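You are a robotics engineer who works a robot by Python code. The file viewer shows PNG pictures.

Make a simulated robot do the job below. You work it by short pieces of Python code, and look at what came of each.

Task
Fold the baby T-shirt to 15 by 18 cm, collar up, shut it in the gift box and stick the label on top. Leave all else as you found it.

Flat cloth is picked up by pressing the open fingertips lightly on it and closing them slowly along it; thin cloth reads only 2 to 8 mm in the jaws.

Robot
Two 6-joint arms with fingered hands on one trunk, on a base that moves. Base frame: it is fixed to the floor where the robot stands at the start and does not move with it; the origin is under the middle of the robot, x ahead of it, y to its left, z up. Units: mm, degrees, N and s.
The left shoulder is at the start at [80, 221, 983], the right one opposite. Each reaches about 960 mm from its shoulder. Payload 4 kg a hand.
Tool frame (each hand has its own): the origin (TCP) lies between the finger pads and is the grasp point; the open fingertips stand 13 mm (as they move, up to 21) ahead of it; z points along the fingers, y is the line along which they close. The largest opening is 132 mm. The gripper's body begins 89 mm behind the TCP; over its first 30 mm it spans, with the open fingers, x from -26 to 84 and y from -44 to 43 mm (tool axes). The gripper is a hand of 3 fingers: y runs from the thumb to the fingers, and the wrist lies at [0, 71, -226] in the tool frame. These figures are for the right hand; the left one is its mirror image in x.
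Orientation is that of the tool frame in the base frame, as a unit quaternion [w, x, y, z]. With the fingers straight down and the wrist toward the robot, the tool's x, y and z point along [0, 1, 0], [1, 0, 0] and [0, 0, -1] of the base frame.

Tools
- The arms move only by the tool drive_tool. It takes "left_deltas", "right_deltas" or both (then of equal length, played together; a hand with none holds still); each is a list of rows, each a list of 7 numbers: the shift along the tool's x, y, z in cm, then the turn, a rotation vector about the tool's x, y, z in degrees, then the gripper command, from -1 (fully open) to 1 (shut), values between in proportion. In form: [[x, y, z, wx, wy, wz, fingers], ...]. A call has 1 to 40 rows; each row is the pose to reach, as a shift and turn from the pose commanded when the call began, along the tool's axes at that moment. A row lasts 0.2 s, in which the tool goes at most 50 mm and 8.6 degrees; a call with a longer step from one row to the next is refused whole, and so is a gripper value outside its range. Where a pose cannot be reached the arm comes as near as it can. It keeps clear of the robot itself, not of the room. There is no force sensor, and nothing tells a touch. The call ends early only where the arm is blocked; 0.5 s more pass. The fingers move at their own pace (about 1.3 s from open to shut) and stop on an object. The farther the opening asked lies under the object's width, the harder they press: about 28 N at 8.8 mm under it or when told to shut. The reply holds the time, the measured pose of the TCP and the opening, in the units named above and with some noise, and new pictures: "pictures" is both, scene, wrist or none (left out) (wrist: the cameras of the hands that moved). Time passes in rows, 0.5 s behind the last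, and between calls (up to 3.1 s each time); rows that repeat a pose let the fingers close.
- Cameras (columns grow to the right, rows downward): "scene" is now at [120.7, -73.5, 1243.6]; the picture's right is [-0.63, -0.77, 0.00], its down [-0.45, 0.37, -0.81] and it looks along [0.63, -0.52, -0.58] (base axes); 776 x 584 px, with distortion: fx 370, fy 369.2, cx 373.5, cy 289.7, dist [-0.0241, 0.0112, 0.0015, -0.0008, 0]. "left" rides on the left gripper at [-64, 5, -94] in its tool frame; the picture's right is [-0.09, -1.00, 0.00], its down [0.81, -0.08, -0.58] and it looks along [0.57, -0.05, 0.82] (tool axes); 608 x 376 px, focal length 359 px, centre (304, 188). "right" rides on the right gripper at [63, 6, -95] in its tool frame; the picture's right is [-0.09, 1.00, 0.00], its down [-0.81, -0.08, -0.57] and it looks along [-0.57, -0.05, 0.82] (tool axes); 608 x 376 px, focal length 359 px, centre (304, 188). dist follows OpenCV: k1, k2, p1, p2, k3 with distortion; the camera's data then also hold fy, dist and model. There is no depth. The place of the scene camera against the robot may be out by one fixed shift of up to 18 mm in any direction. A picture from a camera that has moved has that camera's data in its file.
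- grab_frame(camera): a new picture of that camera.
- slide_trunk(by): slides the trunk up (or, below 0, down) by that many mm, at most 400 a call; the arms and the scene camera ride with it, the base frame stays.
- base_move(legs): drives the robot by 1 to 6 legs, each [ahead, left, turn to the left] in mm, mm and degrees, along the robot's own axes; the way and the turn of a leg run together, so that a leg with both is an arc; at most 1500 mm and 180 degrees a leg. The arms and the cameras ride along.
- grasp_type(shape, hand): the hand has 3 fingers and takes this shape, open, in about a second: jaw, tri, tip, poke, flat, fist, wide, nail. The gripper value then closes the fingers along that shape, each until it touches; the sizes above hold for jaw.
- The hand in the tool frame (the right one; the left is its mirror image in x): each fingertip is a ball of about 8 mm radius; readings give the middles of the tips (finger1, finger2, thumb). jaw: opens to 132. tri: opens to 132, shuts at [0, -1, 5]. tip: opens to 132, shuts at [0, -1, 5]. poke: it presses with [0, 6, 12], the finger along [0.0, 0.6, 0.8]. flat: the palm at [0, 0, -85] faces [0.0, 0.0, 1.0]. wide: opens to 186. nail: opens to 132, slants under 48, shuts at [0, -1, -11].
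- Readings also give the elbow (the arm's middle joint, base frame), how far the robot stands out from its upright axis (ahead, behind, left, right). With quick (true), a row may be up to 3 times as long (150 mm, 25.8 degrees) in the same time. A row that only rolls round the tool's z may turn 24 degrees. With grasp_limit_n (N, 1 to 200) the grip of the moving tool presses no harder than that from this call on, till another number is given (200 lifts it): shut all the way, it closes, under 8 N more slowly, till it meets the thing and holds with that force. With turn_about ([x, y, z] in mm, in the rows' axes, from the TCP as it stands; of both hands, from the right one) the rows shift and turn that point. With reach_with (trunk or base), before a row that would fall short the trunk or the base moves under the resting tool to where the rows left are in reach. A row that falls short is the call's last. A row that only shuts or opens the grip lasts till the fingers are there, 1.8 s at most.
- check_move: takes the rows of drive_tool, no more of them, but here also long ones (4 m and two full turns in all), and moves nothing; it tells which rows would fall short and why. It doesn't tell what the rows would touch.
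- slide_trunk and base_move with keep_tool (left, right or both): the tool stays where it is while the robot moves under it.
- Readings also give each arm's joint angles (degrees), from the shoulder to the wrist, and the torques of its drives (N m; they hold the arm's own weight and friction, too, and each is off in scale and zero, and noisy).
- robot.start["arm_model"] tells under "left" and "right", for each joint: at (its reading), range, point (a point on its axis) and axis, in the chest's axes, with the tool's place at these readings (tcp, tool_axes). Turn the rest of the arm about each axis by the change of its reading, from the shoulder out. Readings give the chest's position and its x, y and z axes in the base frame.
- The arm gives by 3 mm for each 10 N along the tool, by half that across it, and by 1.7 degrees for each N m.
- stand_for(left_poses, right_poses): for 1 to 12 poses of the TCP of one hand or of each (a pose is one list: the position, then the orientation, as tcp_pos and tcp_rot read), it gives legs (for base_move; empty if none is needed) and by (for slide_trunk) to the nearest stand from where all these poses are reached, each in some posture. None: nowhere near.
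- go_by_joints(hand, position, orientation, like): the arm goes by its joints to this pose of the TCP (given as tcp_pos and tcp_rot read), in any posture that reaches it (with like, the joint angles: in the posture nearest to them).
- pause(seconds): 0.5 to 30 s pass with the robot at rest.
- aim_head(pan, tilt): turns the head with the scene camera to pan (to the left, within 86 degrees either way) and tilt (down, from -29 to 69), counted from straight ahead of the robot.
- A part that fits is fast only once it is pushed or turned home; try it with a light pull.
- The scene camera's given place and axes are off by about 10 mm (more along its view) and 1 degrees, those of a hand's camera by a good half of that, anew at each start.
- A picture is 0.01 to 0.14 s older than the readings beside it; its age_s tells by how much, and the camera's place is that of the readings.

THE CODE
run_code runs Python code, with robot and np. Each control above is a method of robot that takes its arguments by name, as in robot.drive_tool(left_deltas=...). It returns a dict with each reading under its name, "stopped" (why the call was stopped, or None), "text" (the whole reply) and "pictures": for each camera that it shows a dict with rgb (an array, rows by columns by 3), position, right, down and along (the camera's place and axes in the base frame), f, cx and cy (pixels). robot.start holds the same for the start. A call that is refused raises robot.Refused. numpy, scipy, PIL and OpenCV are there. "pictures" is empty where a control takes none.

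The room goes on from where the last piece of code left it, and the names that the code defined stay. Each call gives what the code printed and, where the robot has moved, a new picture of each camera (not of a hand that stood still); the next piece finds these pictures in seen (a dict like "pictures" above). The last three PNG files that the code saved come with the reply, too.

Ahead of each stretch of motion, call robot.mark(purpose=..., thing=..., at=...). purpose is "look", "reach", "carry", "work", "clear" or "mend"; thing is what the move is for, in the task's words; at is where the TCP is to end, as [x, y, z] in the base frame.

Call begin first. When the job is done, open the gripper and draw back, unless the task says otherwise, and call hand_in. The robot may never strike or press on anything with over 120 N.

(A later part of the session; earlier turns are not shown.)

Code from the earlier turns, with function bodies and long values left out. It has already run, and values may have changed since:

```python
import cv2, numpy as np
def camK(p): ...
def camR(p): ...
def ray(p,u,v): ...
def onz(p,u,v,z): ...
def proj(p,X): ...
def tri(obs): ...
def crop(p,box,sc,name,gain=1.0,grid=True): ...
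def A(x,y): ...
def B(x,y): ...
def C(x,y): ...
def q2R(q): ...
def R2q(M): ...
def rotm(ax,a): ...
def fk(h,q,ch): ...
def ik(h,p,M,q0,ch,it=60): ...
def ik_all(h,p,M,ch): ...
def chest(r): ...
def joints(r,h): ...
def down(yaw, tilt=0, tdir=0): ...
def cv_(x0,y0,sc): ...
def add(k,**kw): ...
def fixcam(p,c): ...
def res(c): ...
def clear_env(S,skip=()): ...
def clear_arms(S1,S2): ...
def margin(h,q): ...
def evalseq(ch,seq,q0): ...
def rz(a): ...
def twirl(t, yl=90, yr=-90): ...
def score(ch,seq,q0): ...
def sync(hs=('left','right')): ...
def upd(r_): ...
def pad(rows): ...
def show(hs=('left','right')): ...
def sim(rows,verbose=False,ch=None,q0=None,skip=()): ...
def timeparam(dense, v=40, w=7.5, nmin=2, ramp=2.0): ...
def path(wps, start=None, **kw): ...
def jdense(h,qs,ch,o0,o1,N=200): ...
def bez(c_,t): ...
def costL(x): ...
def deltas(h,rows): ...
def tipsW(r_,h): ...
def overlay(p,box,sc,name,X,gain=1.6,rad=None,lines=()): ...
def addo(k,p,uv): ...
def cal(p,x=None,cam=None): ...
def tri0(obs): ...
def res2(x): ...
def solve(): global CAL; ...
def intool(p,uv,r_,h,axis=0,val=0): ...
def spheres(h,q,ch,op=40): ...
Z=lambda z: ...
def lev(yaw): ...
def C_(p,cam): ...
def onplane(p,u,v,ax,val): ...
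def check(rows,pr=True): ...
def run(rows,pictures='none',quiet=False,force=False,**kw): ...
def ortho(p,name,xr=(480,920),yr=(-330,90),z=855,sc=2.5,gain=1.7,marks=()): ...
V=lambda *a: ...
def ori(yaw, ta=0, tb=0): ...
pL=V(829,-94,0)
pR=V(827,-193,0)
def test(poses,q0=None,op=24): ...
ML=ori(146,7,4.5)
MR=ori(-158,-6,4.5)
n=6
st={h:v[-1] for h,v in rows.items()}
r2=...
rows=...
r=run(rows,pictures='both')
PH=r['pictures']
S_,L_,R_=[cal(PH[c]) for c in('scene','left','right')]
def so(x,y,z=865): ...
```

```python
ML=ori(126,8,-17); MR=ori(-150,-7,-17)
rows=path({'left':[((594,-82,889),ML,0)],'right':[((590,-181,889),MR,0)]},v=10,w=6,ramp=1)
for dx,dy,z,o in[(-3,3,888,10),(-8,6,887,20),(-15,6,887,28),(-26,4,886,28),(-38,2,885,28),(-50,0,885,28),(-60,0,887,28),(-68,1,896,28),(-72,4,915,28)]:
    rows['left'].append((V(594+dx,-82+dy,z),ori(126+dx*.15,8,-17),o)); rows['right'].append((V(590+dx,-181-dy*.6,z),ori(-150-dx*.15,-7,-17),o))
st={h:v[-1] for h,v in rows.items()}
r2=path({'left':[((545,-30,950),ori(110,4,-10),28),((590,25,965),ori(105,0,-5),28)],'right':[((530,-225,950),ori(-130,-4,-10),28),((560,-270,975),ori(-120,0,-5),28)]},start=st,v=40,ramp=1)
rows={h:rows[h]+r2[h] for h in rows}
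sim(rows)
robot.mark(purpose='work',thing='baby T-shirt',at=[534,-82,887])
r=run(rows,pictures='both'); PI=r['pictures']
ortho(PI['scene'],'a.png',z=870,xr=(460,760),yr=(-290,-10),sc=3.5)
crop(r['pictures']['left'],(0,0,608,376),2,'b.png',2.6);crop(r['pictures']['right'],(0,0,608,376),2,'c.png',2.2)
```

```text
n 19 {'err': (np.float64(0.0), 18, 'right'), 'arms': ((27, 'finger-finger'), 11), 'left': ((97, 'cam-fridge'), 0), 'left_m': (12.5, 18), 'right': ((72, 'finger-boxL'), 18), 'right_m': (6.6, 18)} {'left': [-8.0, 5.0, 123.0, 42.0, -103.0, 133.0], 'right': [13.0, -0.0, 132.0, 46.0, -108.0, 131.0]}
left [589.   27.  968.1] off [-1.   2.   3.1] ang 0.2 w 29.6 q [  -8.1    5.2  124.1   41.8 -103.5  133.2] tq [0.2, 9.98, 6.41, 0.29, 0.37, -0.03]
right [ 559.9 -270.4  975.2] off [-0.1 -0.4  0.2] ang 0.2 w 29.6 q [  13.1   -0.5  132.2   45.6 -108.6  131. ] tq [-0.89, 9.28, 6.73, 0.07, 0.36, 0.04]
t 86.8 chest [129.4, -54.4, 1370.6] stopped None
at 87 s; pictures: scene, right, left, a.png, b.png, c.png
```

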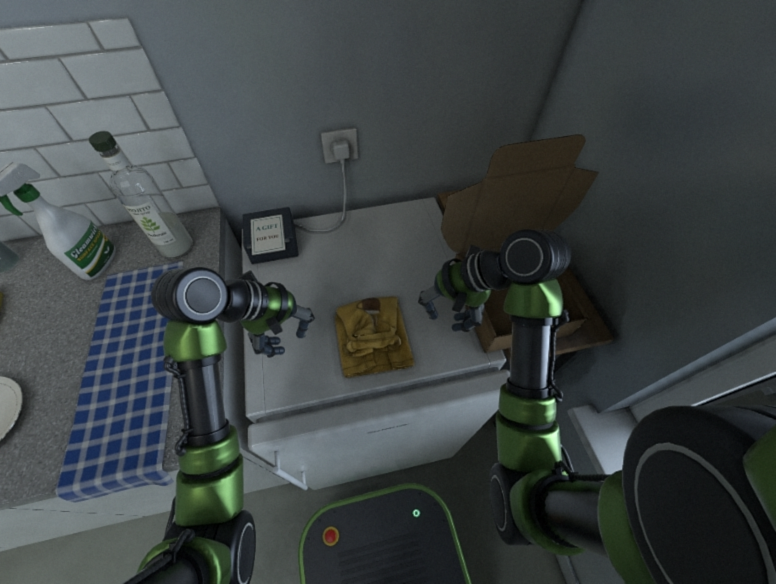

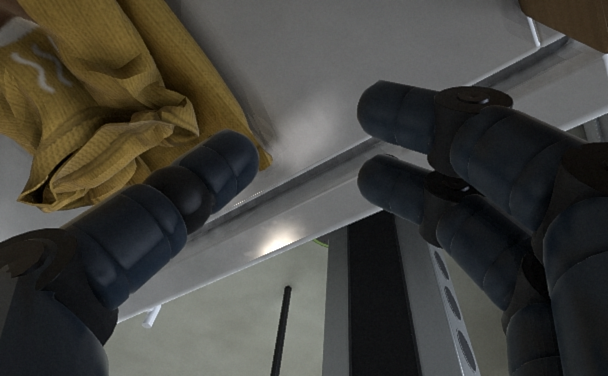

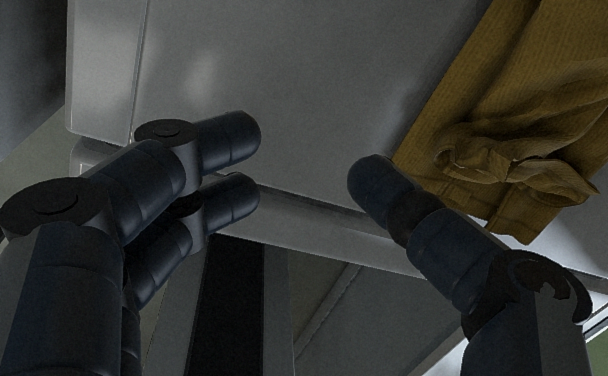

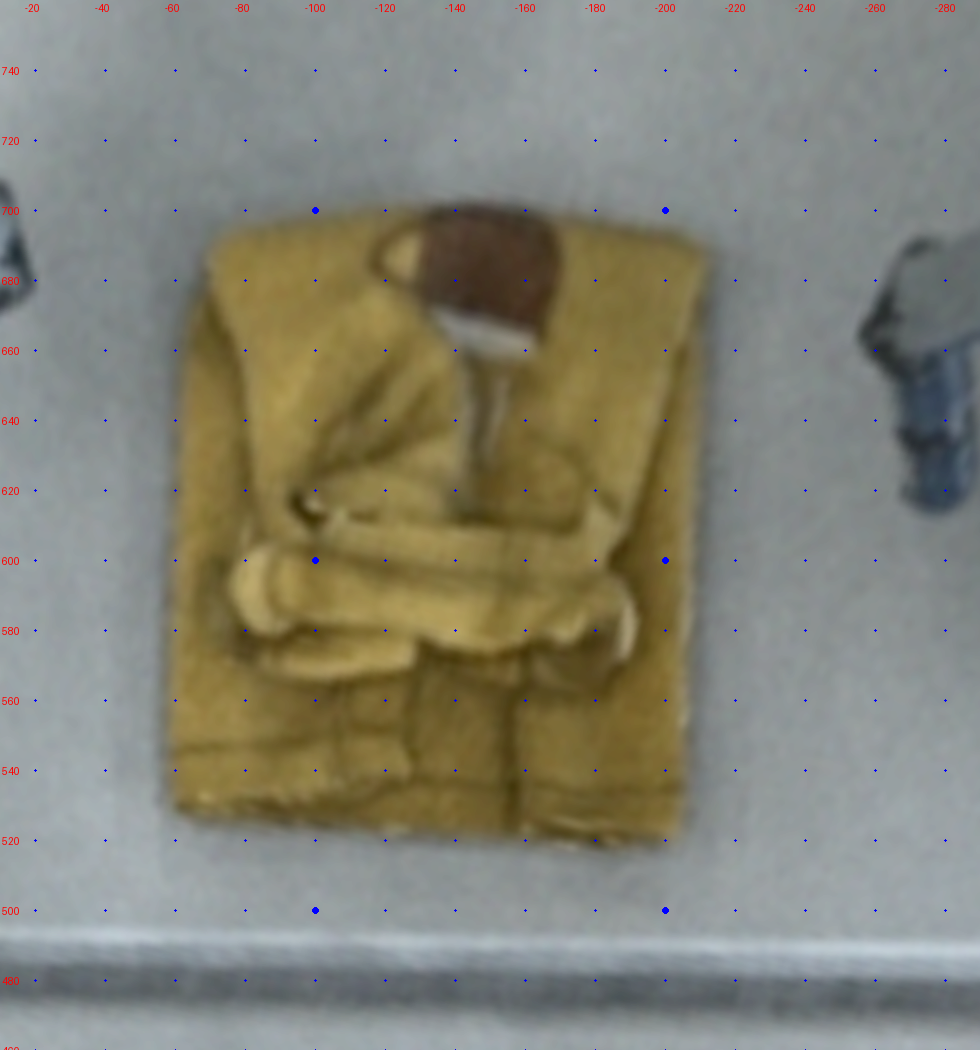

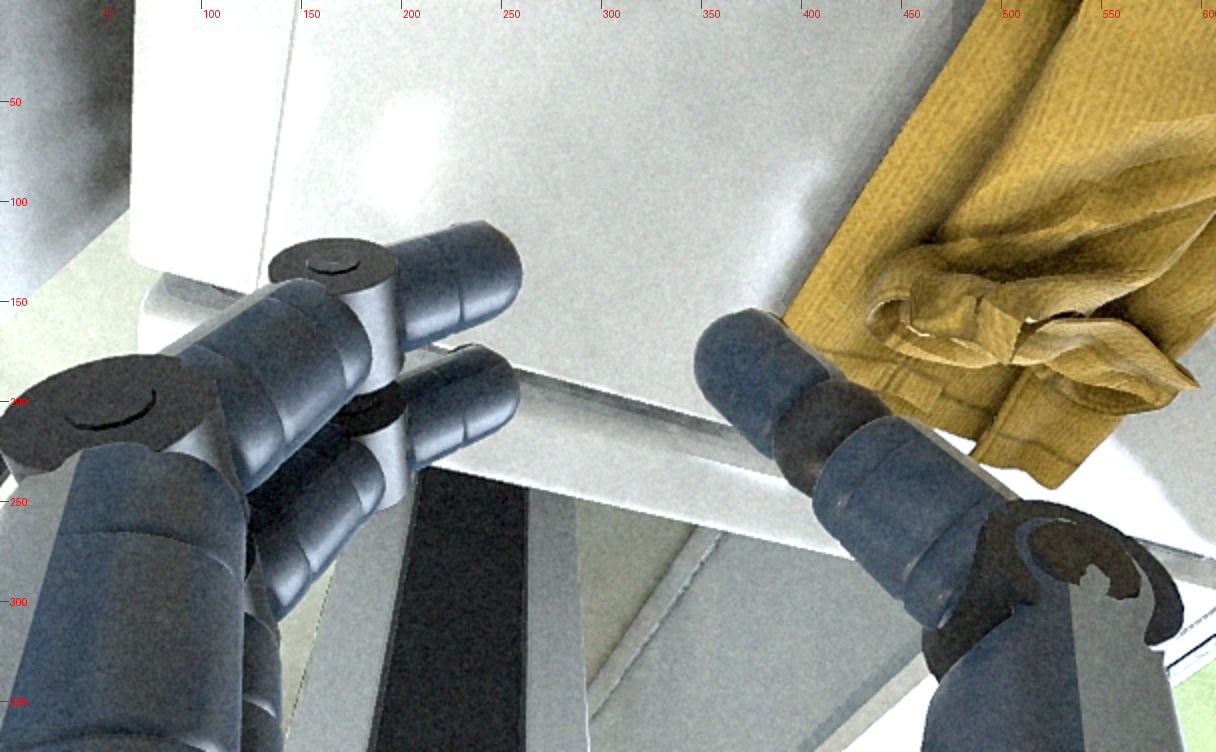

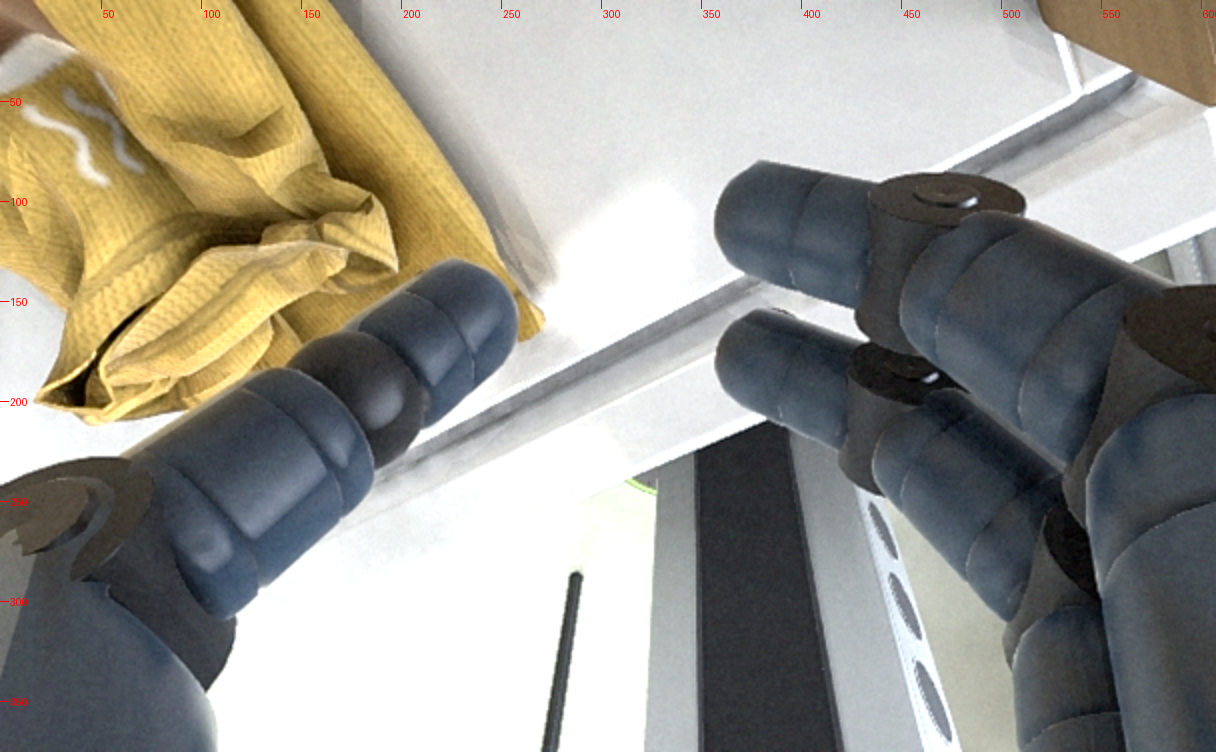

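```python
S_,L_,R_=[cal(PI[c]) for c in('scene','left','right')]
so=lambda x,y,z=870: proj(S_,(x,y,z))[0]
print('colL',tri([(S_,*so(612,-104)),(L_,508,162),(R_,20,200)]))
print('colR',tri([(S_,*so(614,-181)),(L_,598,193),(R_,172,125)]))
print('shR',tri([(S_,*so(572,-188)),(R_,198,134)]))
print('shL',tri([(S_,*so(588,-77)),(L_,435,162)]))
print('steam end',tri([(S_,*so(627,-150)),(R_,69,84)]))
print('rim',tri([(S_,*so(660,-163)),(R_,38,24)]))
crop(PI['scene'],(320,280,430,390),9,'a.png',1.8)
crop(PI['right'],(0,0,300,230),4,'b.png',1.6);crop(PI['left'],(380,0,608,260),4,'c.png',2.4)
```

```text
colL (array([595.8, -95. , 912.7]), [array([-3.8, -1.4]), array([8. , 5.8]), array([15.4, -3.6])])
colR (array([ 590. , -180.7,  895.9]), [array([3.1, 4.2]), array([1.6, 2.5]), array([-21.9,  -7.3])])
shR (array([ 566.5, -186.2,  881.9]), [array([0.1, 0.1]), array([-0.6, -0.1])])
shL (array([576.6, -73.4, 887.5]), [array([-1.3,  1.8]), array([ 8.1, -1. ])])
steam end (array([ 625.3, -147.9,  880.4]), [array([-0.8, -1.4]), array([7.2, 2.4])])
rim (array([ 654.9, -161.3,  881.1]), [array([-0.2, -0.4]), array([2.5, 1.1])])
at 87 s; pictures: a.png, b.png, c.png
```

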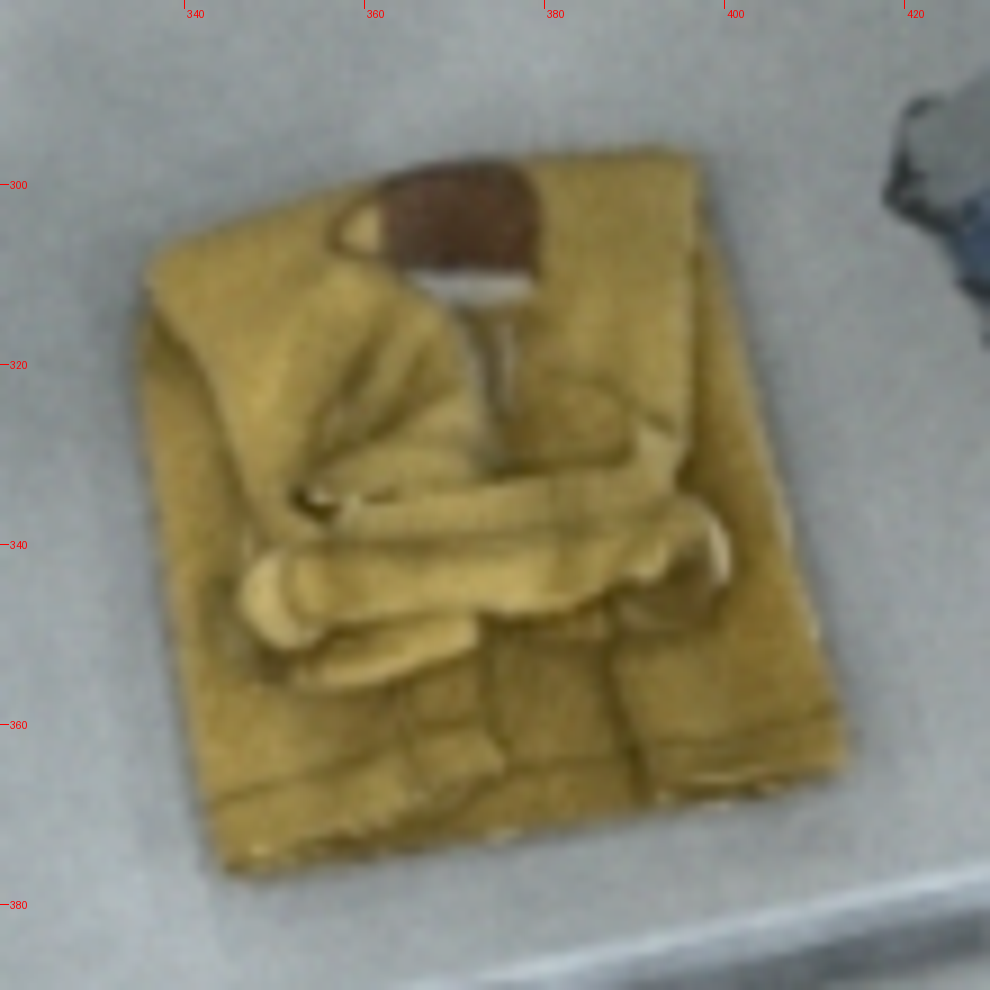

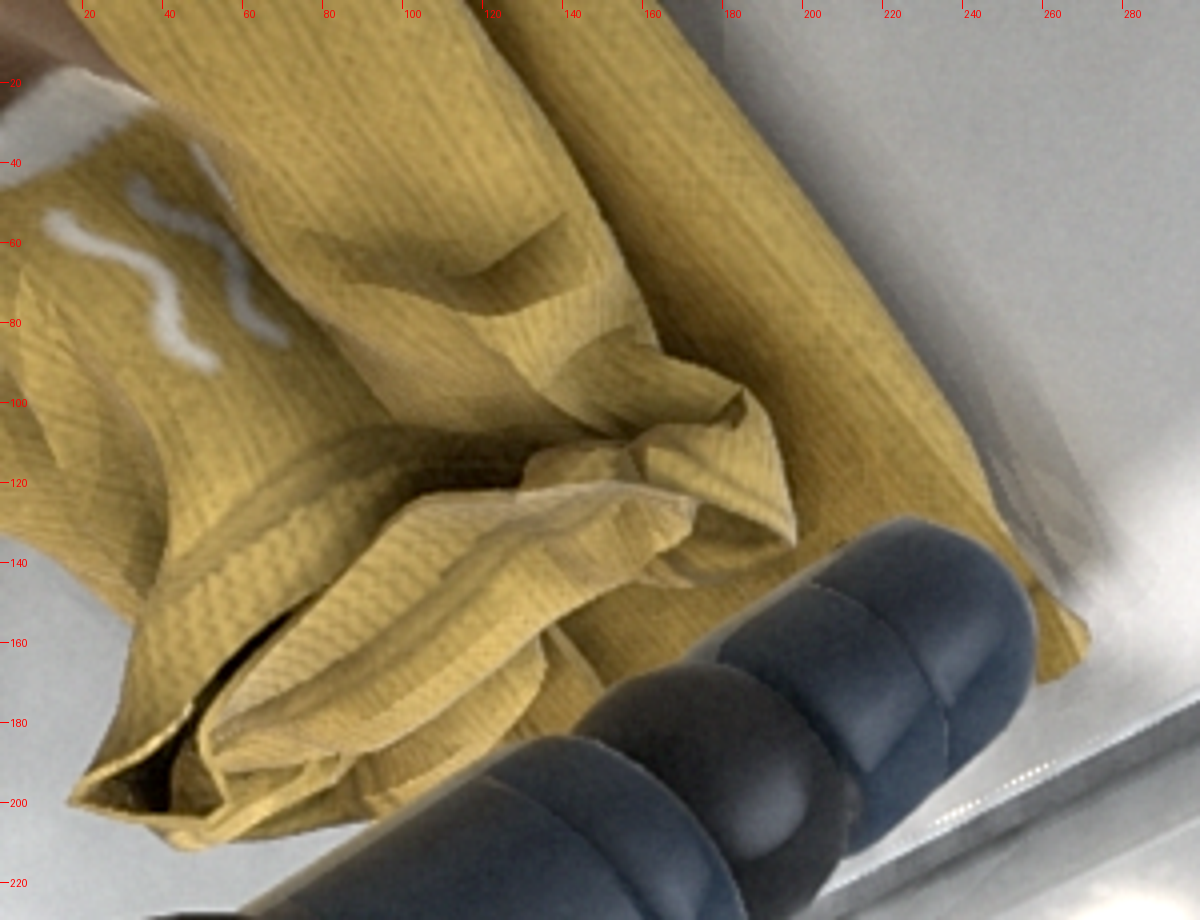

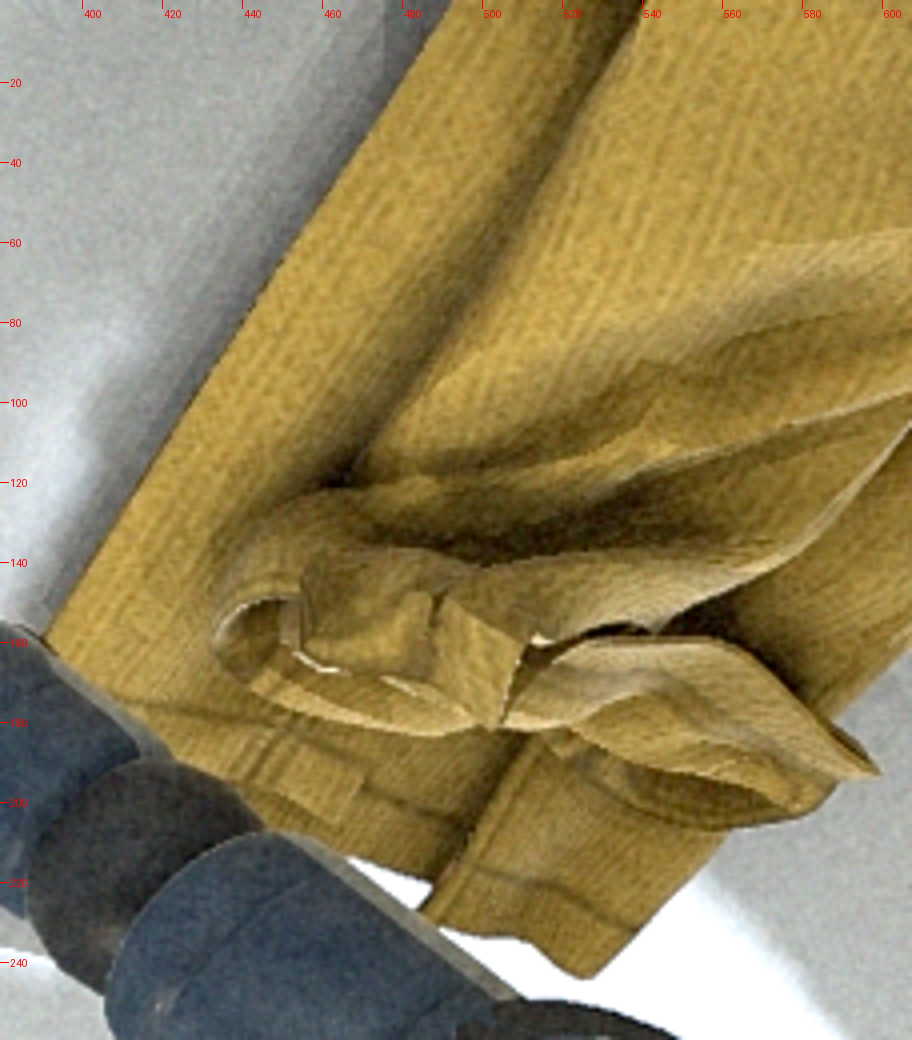

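```python
def lowtip(M,op):
    w=op/2+8; T_=np.array([[12,w,5],[-12,w,5],[0,-w,4]])@M.T; return T_
for tl,tr_ in[(-12,-30),(-15,-35),(-10,-35)]:
    ML=ori(88,-tl,0); MR=ori(-92,-tr_,0)
    print(ML[:,2].round(2),MR[:,2].round(2),lowtip(ML,60)[:,2],lowtip(MR,56)[:,2])
    test({'left':((676,-138,873),ML),'right':((622,-138,882),MR)},op=60)
```

```text
[-0.2  0.  -1. ] [ 0.5 -0.  -0.9] [-2.4 -7.4 -3.9] [  1.7 -10.3  -3.5]
left [-24.  31.  70.  41. -92. 122.] 0 (93, 'cam-fridge') | right [-13. -10. 120.  33. -74.  95.] 0 (99, 'hand-fridge') | (1, 'hand-cam')
[-0.3  0.  -1. ] [ 0.6 -0.  -0.8] [-1.7 -7.9 -3.9] [  2.8 -11.   -3.3]
left [-24.  33.  66.  42. -93. 122.] 0 (89, 'cam-fridge') | right [-14. -13. 121.  32. -68.  92.] 0 (92, 'hand-fridge') | (18, 'hand-cam')
[-0.2  0.  -1. ] [ 0.6 -0.  -0.8] [-2.8 -7.  -3.9] [  2.8 -11.   -3.3]
left [-25.  30.  72.  40. -92. 121.] 0 (96, 'cam-fridge') | right [-14. -13. 121.  32. -68.  92.] 0 (92, 'hand-fridge') | (8, 'hand-cam')
at 87 s; pictures: none, as the robot has not moved
```

```python
ML=ori(88,15,2.5); MR=ori(-86,35,7)
print(lowtip(ML,60).round(1),lowtip(MR,56).round(1))
rows=path({'left':[((650,-70,950),ori(95,10,0),50),((675,-138,905),ML,60),((675,-139,880),ML,60)],'right':[((560,-255,975),ori(-112,8,-2),34),((570,-215,965),ori(-100,22,2),45),((600,-155,940),MR,56)]},v=36)
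rows['left']+=[(V(675,-139,z),ML,60) for z in(874,871)]
r2=path({'right':[((618,-139,905),MR,56),((619,-139,881),MR,56)]},start={'right':rows['right'][-1]},v=20,ramp=1)
r3=path({'right':[((590,-139,879),MR,62),((560,-138,877),MR,74),((532,-137,875),MR,84),((524,-137,890),MR,84)]},start={'right':r2['right'][-1]},v=11,ramp=1)
r4=path({'right':[((520,-200,945),ori(-100,20,3),70),((545,-265,975),ori(-112,8,0),70)]},start={'right':r3['right'][-1]},v=40,ramp=1.5)
rows['right']+=r2['right']+r3['right']+r4['right']
sim(rows)
robot.mark(purpose='work',thing='baby T-shirt',at=[532,-137,875])
r=run(rows,pictures='both'); PJ=r['pictures']
ortho(PJ['scene'],'a.png',z=870,xr=(460,760),yr=(-290,-10),sc=3.5)
crop(r['pictures']['left'],(0,0,608,376),2,'b.png',2.6);crop(r['pictures']['right'],(0,0,608,376),2,'c.png',1.8)
```

```text
[[-11.1  38.6  -0.1]
 [ 12.1  37.8  -6.3]
 [ -2.8 -37.7  -5.5]] [[ 12.7 -35.5   6.4]
 [ -6.9 -36.9  -7.4]
 [  2.3  35.5  -6.8]]
n 34 {'err': (np.float64(0.0), 33, 'right'), 'arms': ((21, 'hand-cam'), 15), 'left': ((87, 'upper-counter'), 2), 'left_m': (11.0, 3), 'right': ((64, 'finger-boxL'), 33), 'right_m': (5.4, 30)} {'left': [-25.0, 33.0, 65.0, 40.0, -94.0, 123.0], 'right': [9.0, -4.0, 137.0, 40.0, -109.0, 122.0]}
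left [ 674.5 -137.4  873.7] off [-0.5  1.6  2.7] ang 0.4 w 60.2 q [-24.7  33.2  66.2  39.9 -94.5 123.3] tq [0.32, 16.88, 6.12, 0.17, 0.11, -0.02]
right [ 545.3 -264.2  975. ] off [ 0.3  0.8 -0. ] ang 0.2 w 69.4 q [   8.2   -4.5  137.5   39.3 -109.2  122.2] tq [-0.69, 6.54, 6.87, 0.08, 0.49, 0.07]
t 95.1 chest [129.9, -55.0, 1370.7] stopped None
at 95 s; pictures: scene, right, left, a.png, b.png, c.png
```

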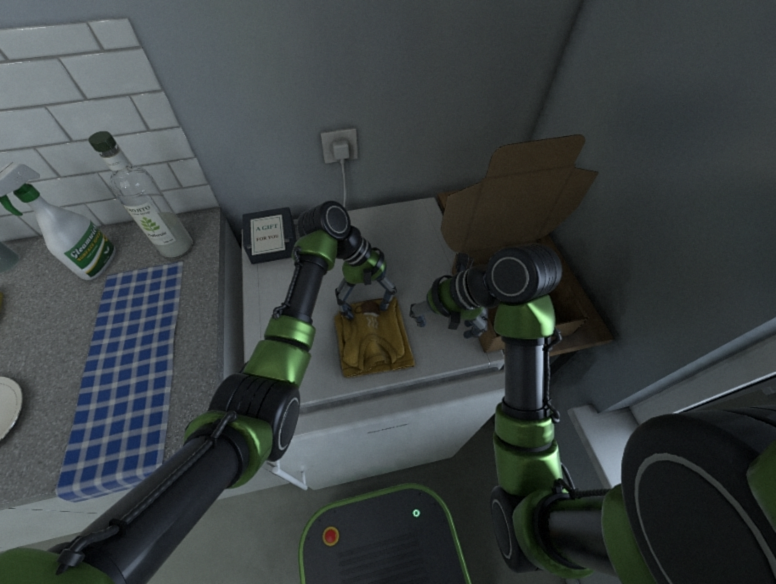

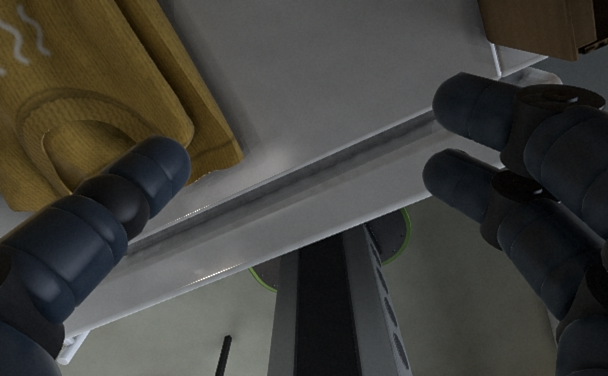

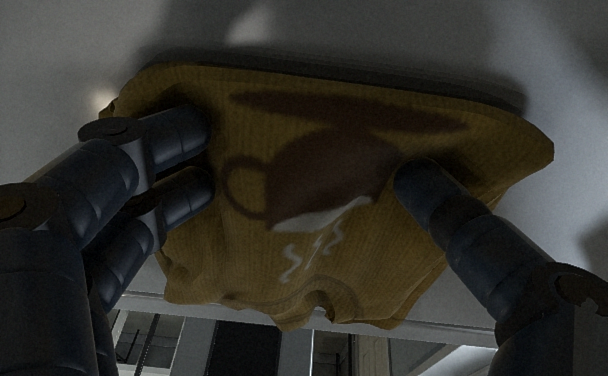

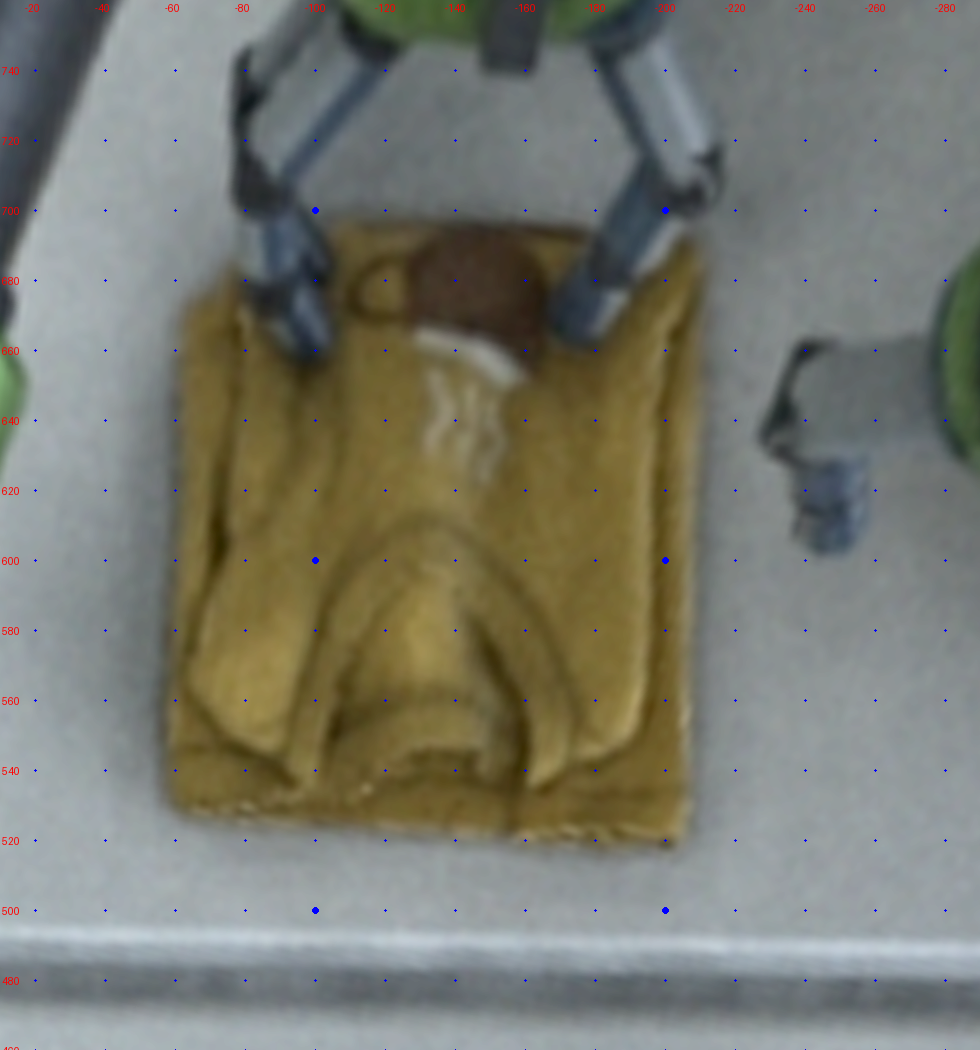

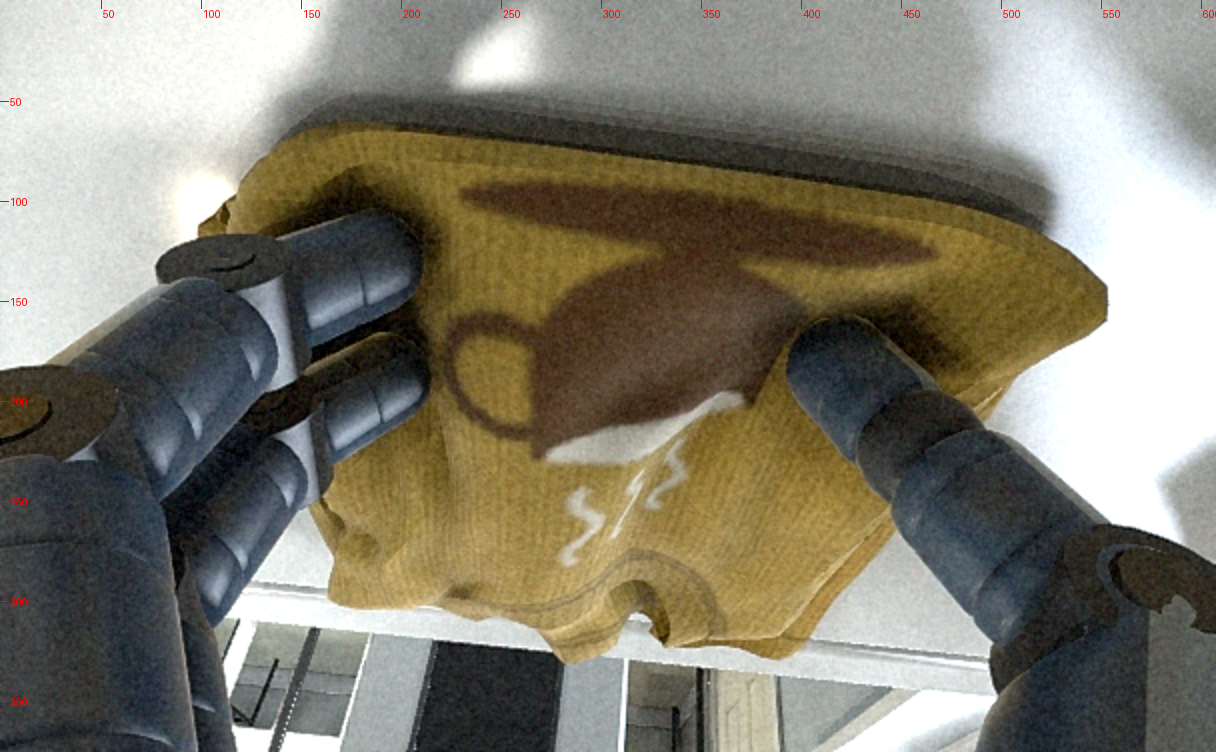

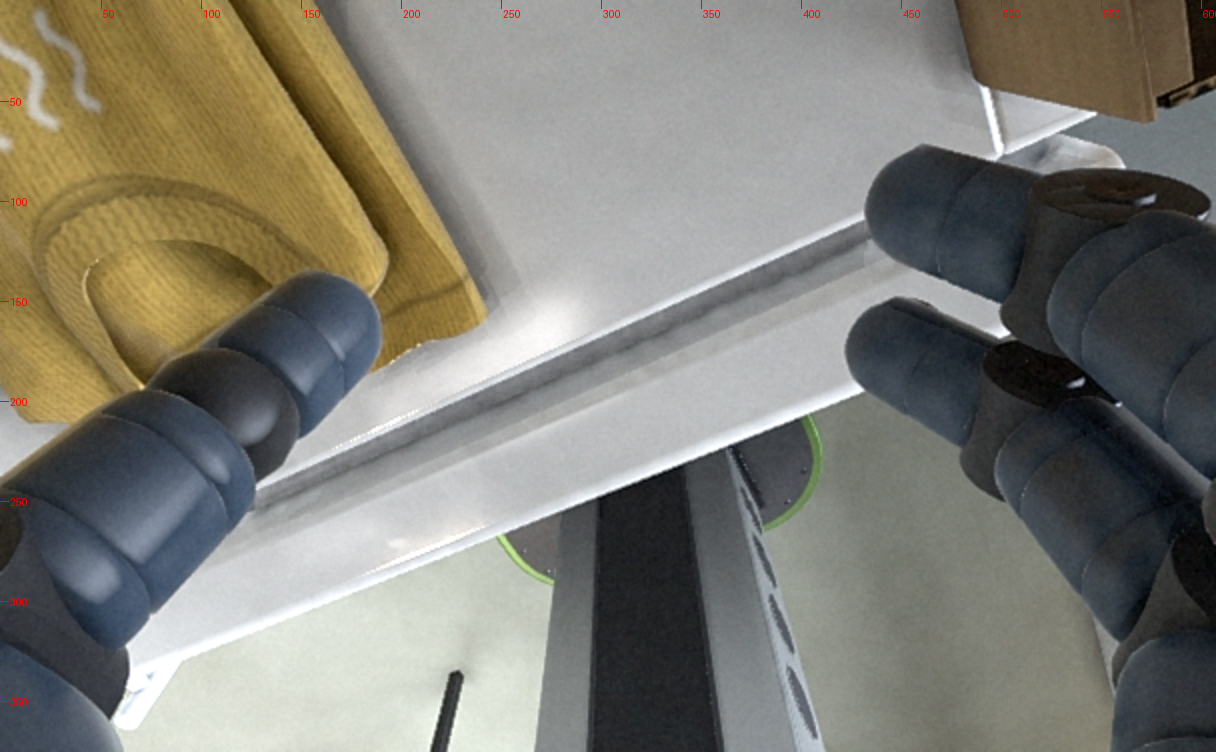

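```python
S_,L_,R_=[cal(PJ[c]) for c in('scene','left','right')]
so=lambda x,y,z=870: proj(S_,(x,y,z))[0]
print('hemR',tri([(S_,*so(519,-205)),(R_,243,159)]))
print('colR',tri([(S_,*so(534,-161)),(R_,166,150)]))
print('rim',tri([(S_,*so(665,-129)),(L_,272,229)]),tri([(S_,*so(651,-160)),(L_,371,198)]))
print('corner',tri([(S_,*so(693,-210)),(L_,553,151)]))
print(L_['position'])
for z in(852,858,864): print(z,[onz(L_,u,v,z) for u,v in[(165,61),(300,73),(450,92),(510,108)]],onz(S_,*so(697,-140),z+10),onz(S_,*so(527,-62),z),onz(S_,*so(518,-204),z))
ortho(PJ['left'],'b.png',z=860,xr=(560,740),yr=(-260,-20),sc=4,gain=2.4)
```

```text
hemR (array([ 522. , -206.2,  862.5]), [array([-0.1, -0.1]), array([0.5, 0.1])])
colR (array([ 544.8, -161.6,  849.8]), [array([-1.3, -1.1]), array([5.4, 1.6])])
rim (array([ 657.6, -127.9,  883.1]), [array([ 0., -0.]), array([-0., -0.])]) (array([ 655. , -162. ,  863.2]), [array([ 0.5, -0.2]), array([-3.1, -0.5])])
corner (array([ 692.6, -209.2,  869.7]), [array([-0.3,  0.3]), array([3.7, 0.3])])
[ 762.3 -138.8  949.3]
852 [array([698.8, -91. , 852. ]), array([ 698.9, -133. ,  852. ]), array([ 697.1, -180. ,  852. ]), array([ 693.3, -200.5,  852. ])] [ 701.9 -140.8  862. ] [533.8 -61.8 852. ] [ 524.6 -207.4  852. ]
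858 [array([702.7, -94. , 858. ]), array([ 702.8, -133.4,  858. ]), array([ 701.1, -177.4,  858. ]), array([ 697.5, -196.7,  858. ])] [ 698.2 -140.2  868. ] [531.5 -61.9 858. ] [ 522.4 -206.3  858. ]
864 [array([706.6, -96.9, 864. ]), array([ 706.7, -133.7,  864. ]), array([ 705.1, -174.9,  864. ]), array([ 701.8, -192.9,  864. ])] [ 694.5 -139.6  874. ] [529.3 -61.9 864. ] [ 520.2 -205.1  864. ]
at 95 s; pictures: b.png
```

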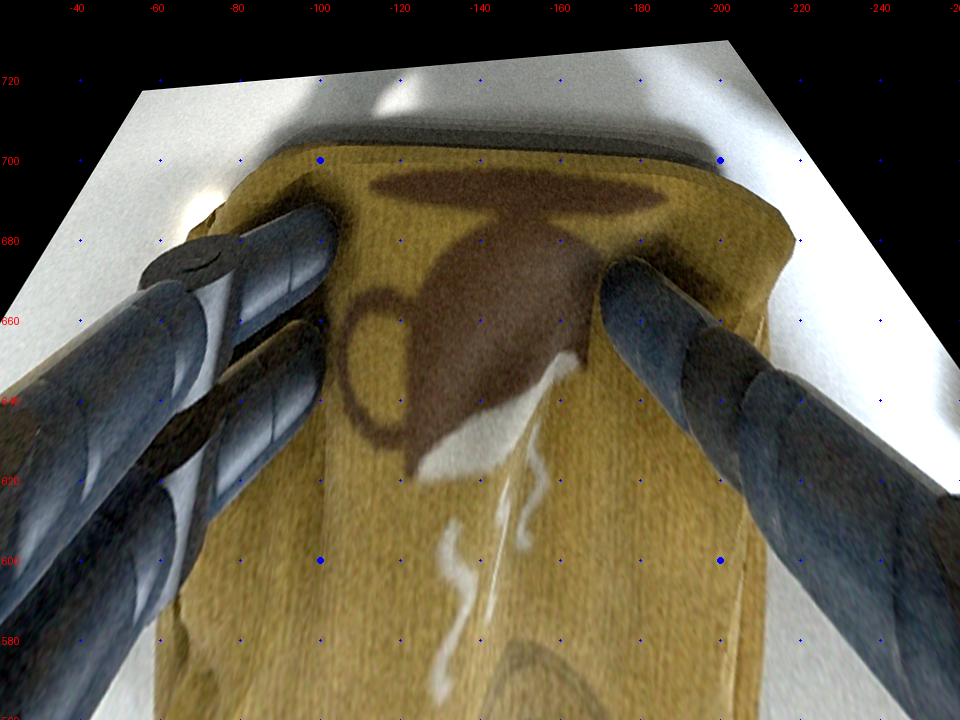

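```python
ML=ori(87.5,0,1.2); pL=V(618,-135.5,0)
rows=path({'left':[((674,-139,895),ori(88,12,2),62),((645,-137,907),ori(88,6,1.5),66),(pL+Z(893),ML,68),(pL+Z(878),ML,68)],
 'right':[((535,-275,978),ori(-113,8,0),66),((515,-290,985),ori(-118,10,-3),55),((495,-300,990),ori(-124,12,-6),45),((480,-305,992),ori(-128,14,-8),40)]},v=25)
rows['left']+=[(pL+Z(z),ML,68) for z in(873,869.5)]
sim(rows)
robot.mark(purpose='reach',thing='folded T-shirt',at=[618,-135,870])
r=run(rows,pictures='both'); print(tipsW(r,'left'))
```

```text
n 9 {'err': (np.float64(32.0), 8, 'right'), 'arms': ((94, 'hand-finger'), 4), 'left': ((93, 'cam-fridge'), 0), 'left_m': (18.9, 2), 'right': ((54, 'finger-boxF'), 5), 'right_m': (0.0, 4)} {'left': [-30.0, 16.0, 93.0, 34.0, -89.0, 123.0], 'right': [24.0, -21.0, 147.0, 44.0, -100.0, 117.0]}
right hand would fall short: row 5, 6, 7, 8, 9 (row 5: joint 3 at its end (1 is at the shoulder); short by 3.0 mm and 1.0 degrees; no clear posture reaches the last pose from here; it does with the base 0.0 mm ahead and 100.0 to the left; it does with the tool turned by [-2.0, 15.0, -1.0] degrees about the base axes; with reach_with the robot looks for a place from which the rows are in reach)
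left fingertips at the last pose, as now bent (base frame): [[630.0, -96.0, 867.0], [606.0, -95.0, 867.0], [615.0, -172.0, 867.0]]
right fingertips at the last pose, as now bent (base frame): [[465.0, -346.0, 984.0], [448.0, -331.0, 979.0], [507.0, -270.0, 994.0]]
Traceback (most recent call last):
  File "code54", line 7, in <module>
    r=run(rows,pictures='both'); print(tipsW(r,'left'))
  File "code32", line 9, in run
    if not force and not check(part): raise RuntimeError('out of reach')
                                      ^^^^^^^^^^^^^^^^^^^^^^^^^^^^^^^^^^
RuntimeError: out of reach
at 95 s; pictures: scene
```

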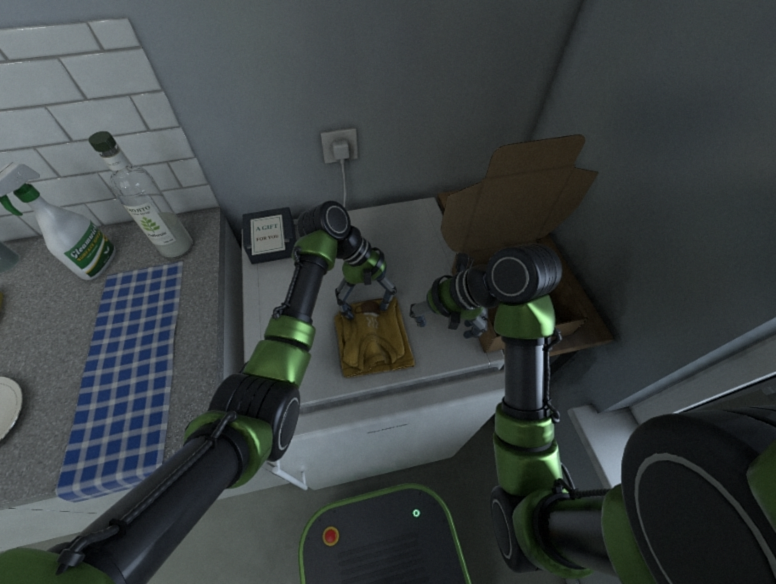

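```python
for bz in(1370,1500):
  ch=(V(120,-260,bz),np.eye(3))
  evalseq(ch,[('over',{'right':((625,-467,1005),ori(-91,0,1.2))}),('in',{'right':((633,-467,876),ori(-91,4,1.2))})],{'right':V(0,10,110,44,-100,120)})
MR=ori(-92.5,0,1.2); pR=V(618,-136,0)
rows=path({'left':[((675,-136,900),ori(88,13,2),60),((670,-50,950),ori(92,5,0),60),((660,30,965),ori(98,0,-8),60),((655,60,965),ori(100,0,-12),60)],
 'right':[((555,-255,972),ori(-108,7,0),68),((595,-185,950),ori(-98,2,1),68),(pR+Z(905),MR,68),(pR+Z(879),MR,68)]},v=32)
rows['right']+=[(pR+Z(z),MR,68) for z in(873,869.5)]
sim(rows); check(rows)
```

```text
over | r [7, 18, 115, 50, -115, 117] e57 (-5, 'cam-lid')
in | r [7, 8, 105, 42, -108, 98] e0 (17, 'cam-wings')
over | r [7, 9, 103, 42, -111, 100] e0 (17, 'cam-lid')
in | r [7, 6, 85, 39, -92, 84] e0 (17, 'cam-wings')
n 12 {'err': (np.float64(0.0), 11, 'right'), 'arms': ((42, 'finger-finger'), 6), 'left': ((75, 'finger-counter'), 9), 'left_m': (10.3, 6), 'right': ((65, 'finger-boxL'), 0), 'right_m': (3.7, 2)} {'left': [1.0, 13.0, 111.0, 53.0, -104.0, 122.0], 'right': [-10.0, 7.0, 105.0, 38.0, -100.0, 114.0]}
at 95 s; pictures: scene
```

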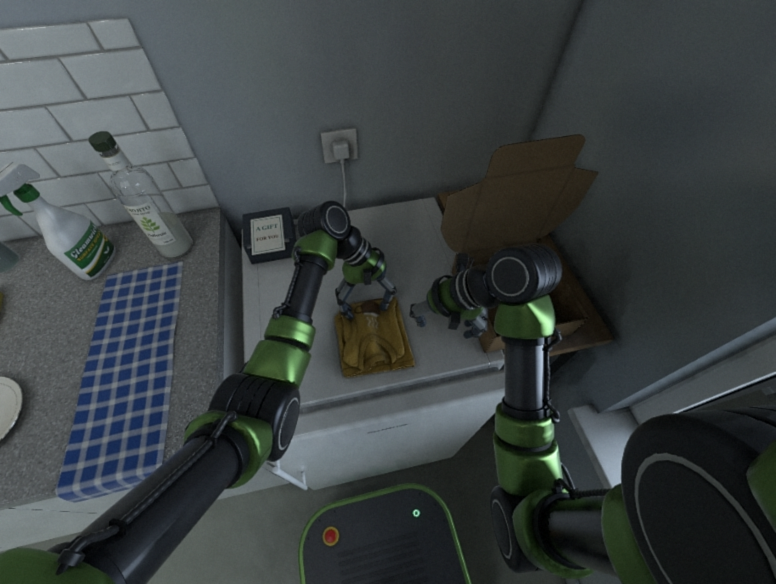

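```python
robot.mark(purpose='reach',thing='folded T-shirt',at=[618,-136,870])
r=run(rows,pictures='both'); print(tipsW(r,'right'))
```

```text
left [654.1  62.1 967.5] off [-0.9  2.1  2.5] ang 0.3 w 59.7 q [   1.5   12.9  111.3   53.4 -104.5  122.5] tq [0.04, 12.83, 6.56, 0.45, 0.42, 0.02]
right [ 619.2 -134.7  872.5] off [1.2 1.3 3. ] ang 0.4 w 67.0 q [-10.4   7.1 105.6  38.5 -99.6 113.8] tq [-0.03, 8.85, 5.44, -0.26, 0.19, -0.08]
t 98.1 chest [129.4, -53.8, 1370.7] stopped None
[[ 629.2 -177.8  867.2]
 [ 605.1 -175.7  867.5]
 [ 620.8  -92.8  867.2]]
at 98 s; pictures: scene, right, left
```

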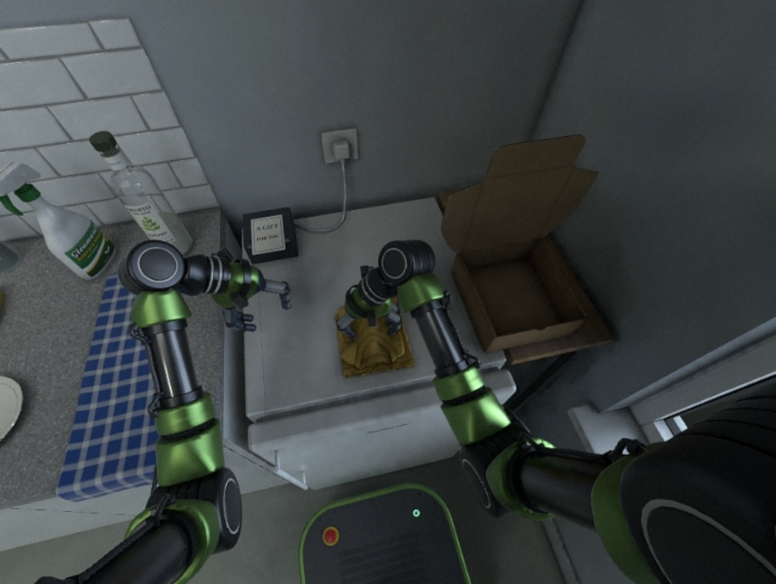

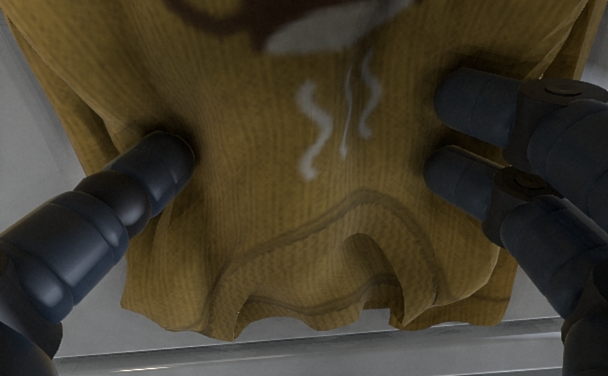

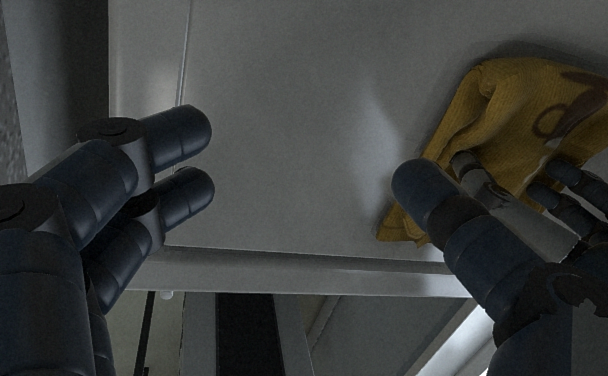

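```python
rows={'right':[(pR+Z(869.5),MR,o) for o in(62,56,50,44,38,32,26,20,13,6,0,0)]+[(pR+Z(z),MR,0) for z in(874,884,897,910,918)]}
robot.mark(purpose='carry',thing='folded T-shirt',at=[618,-136,918])
r=run(rows,pictures='both',grasp_limit_n=14); print(tipsW(r,'right'))
pl=robot.grab_frame(camera='left')['pictures']['left']
crop(r['pictures']['scene'],(310,260,450,400),7,'a.png',1.8); crop(pl,(304,0,608,300),3.5,'b.png',2.6); crop(r['pictures']['right'],(0,0,608,376),2,'c.png',2.2)
```

```text
right [ 618.9 -135.2  917.8] off [ 0.9  0.8 -0.2] ang 0.2 w 17.5 q [ -10.6    9.4  110.8   39.2 -105.6  118.8] tq [-0.19, 13.13, 7.77, 0.22, 0.24, -0.01]
t 103.5 chest [130.4, -53.8, 1370.6] stopped None
[[ 630.8 -150.4  913.8]
 [ 606.3 -149.9  913.8]
 [ 619.9 -122.1  916. ]]
at 104 s; pictures: scene, right, a.png, b.png, c.png
```

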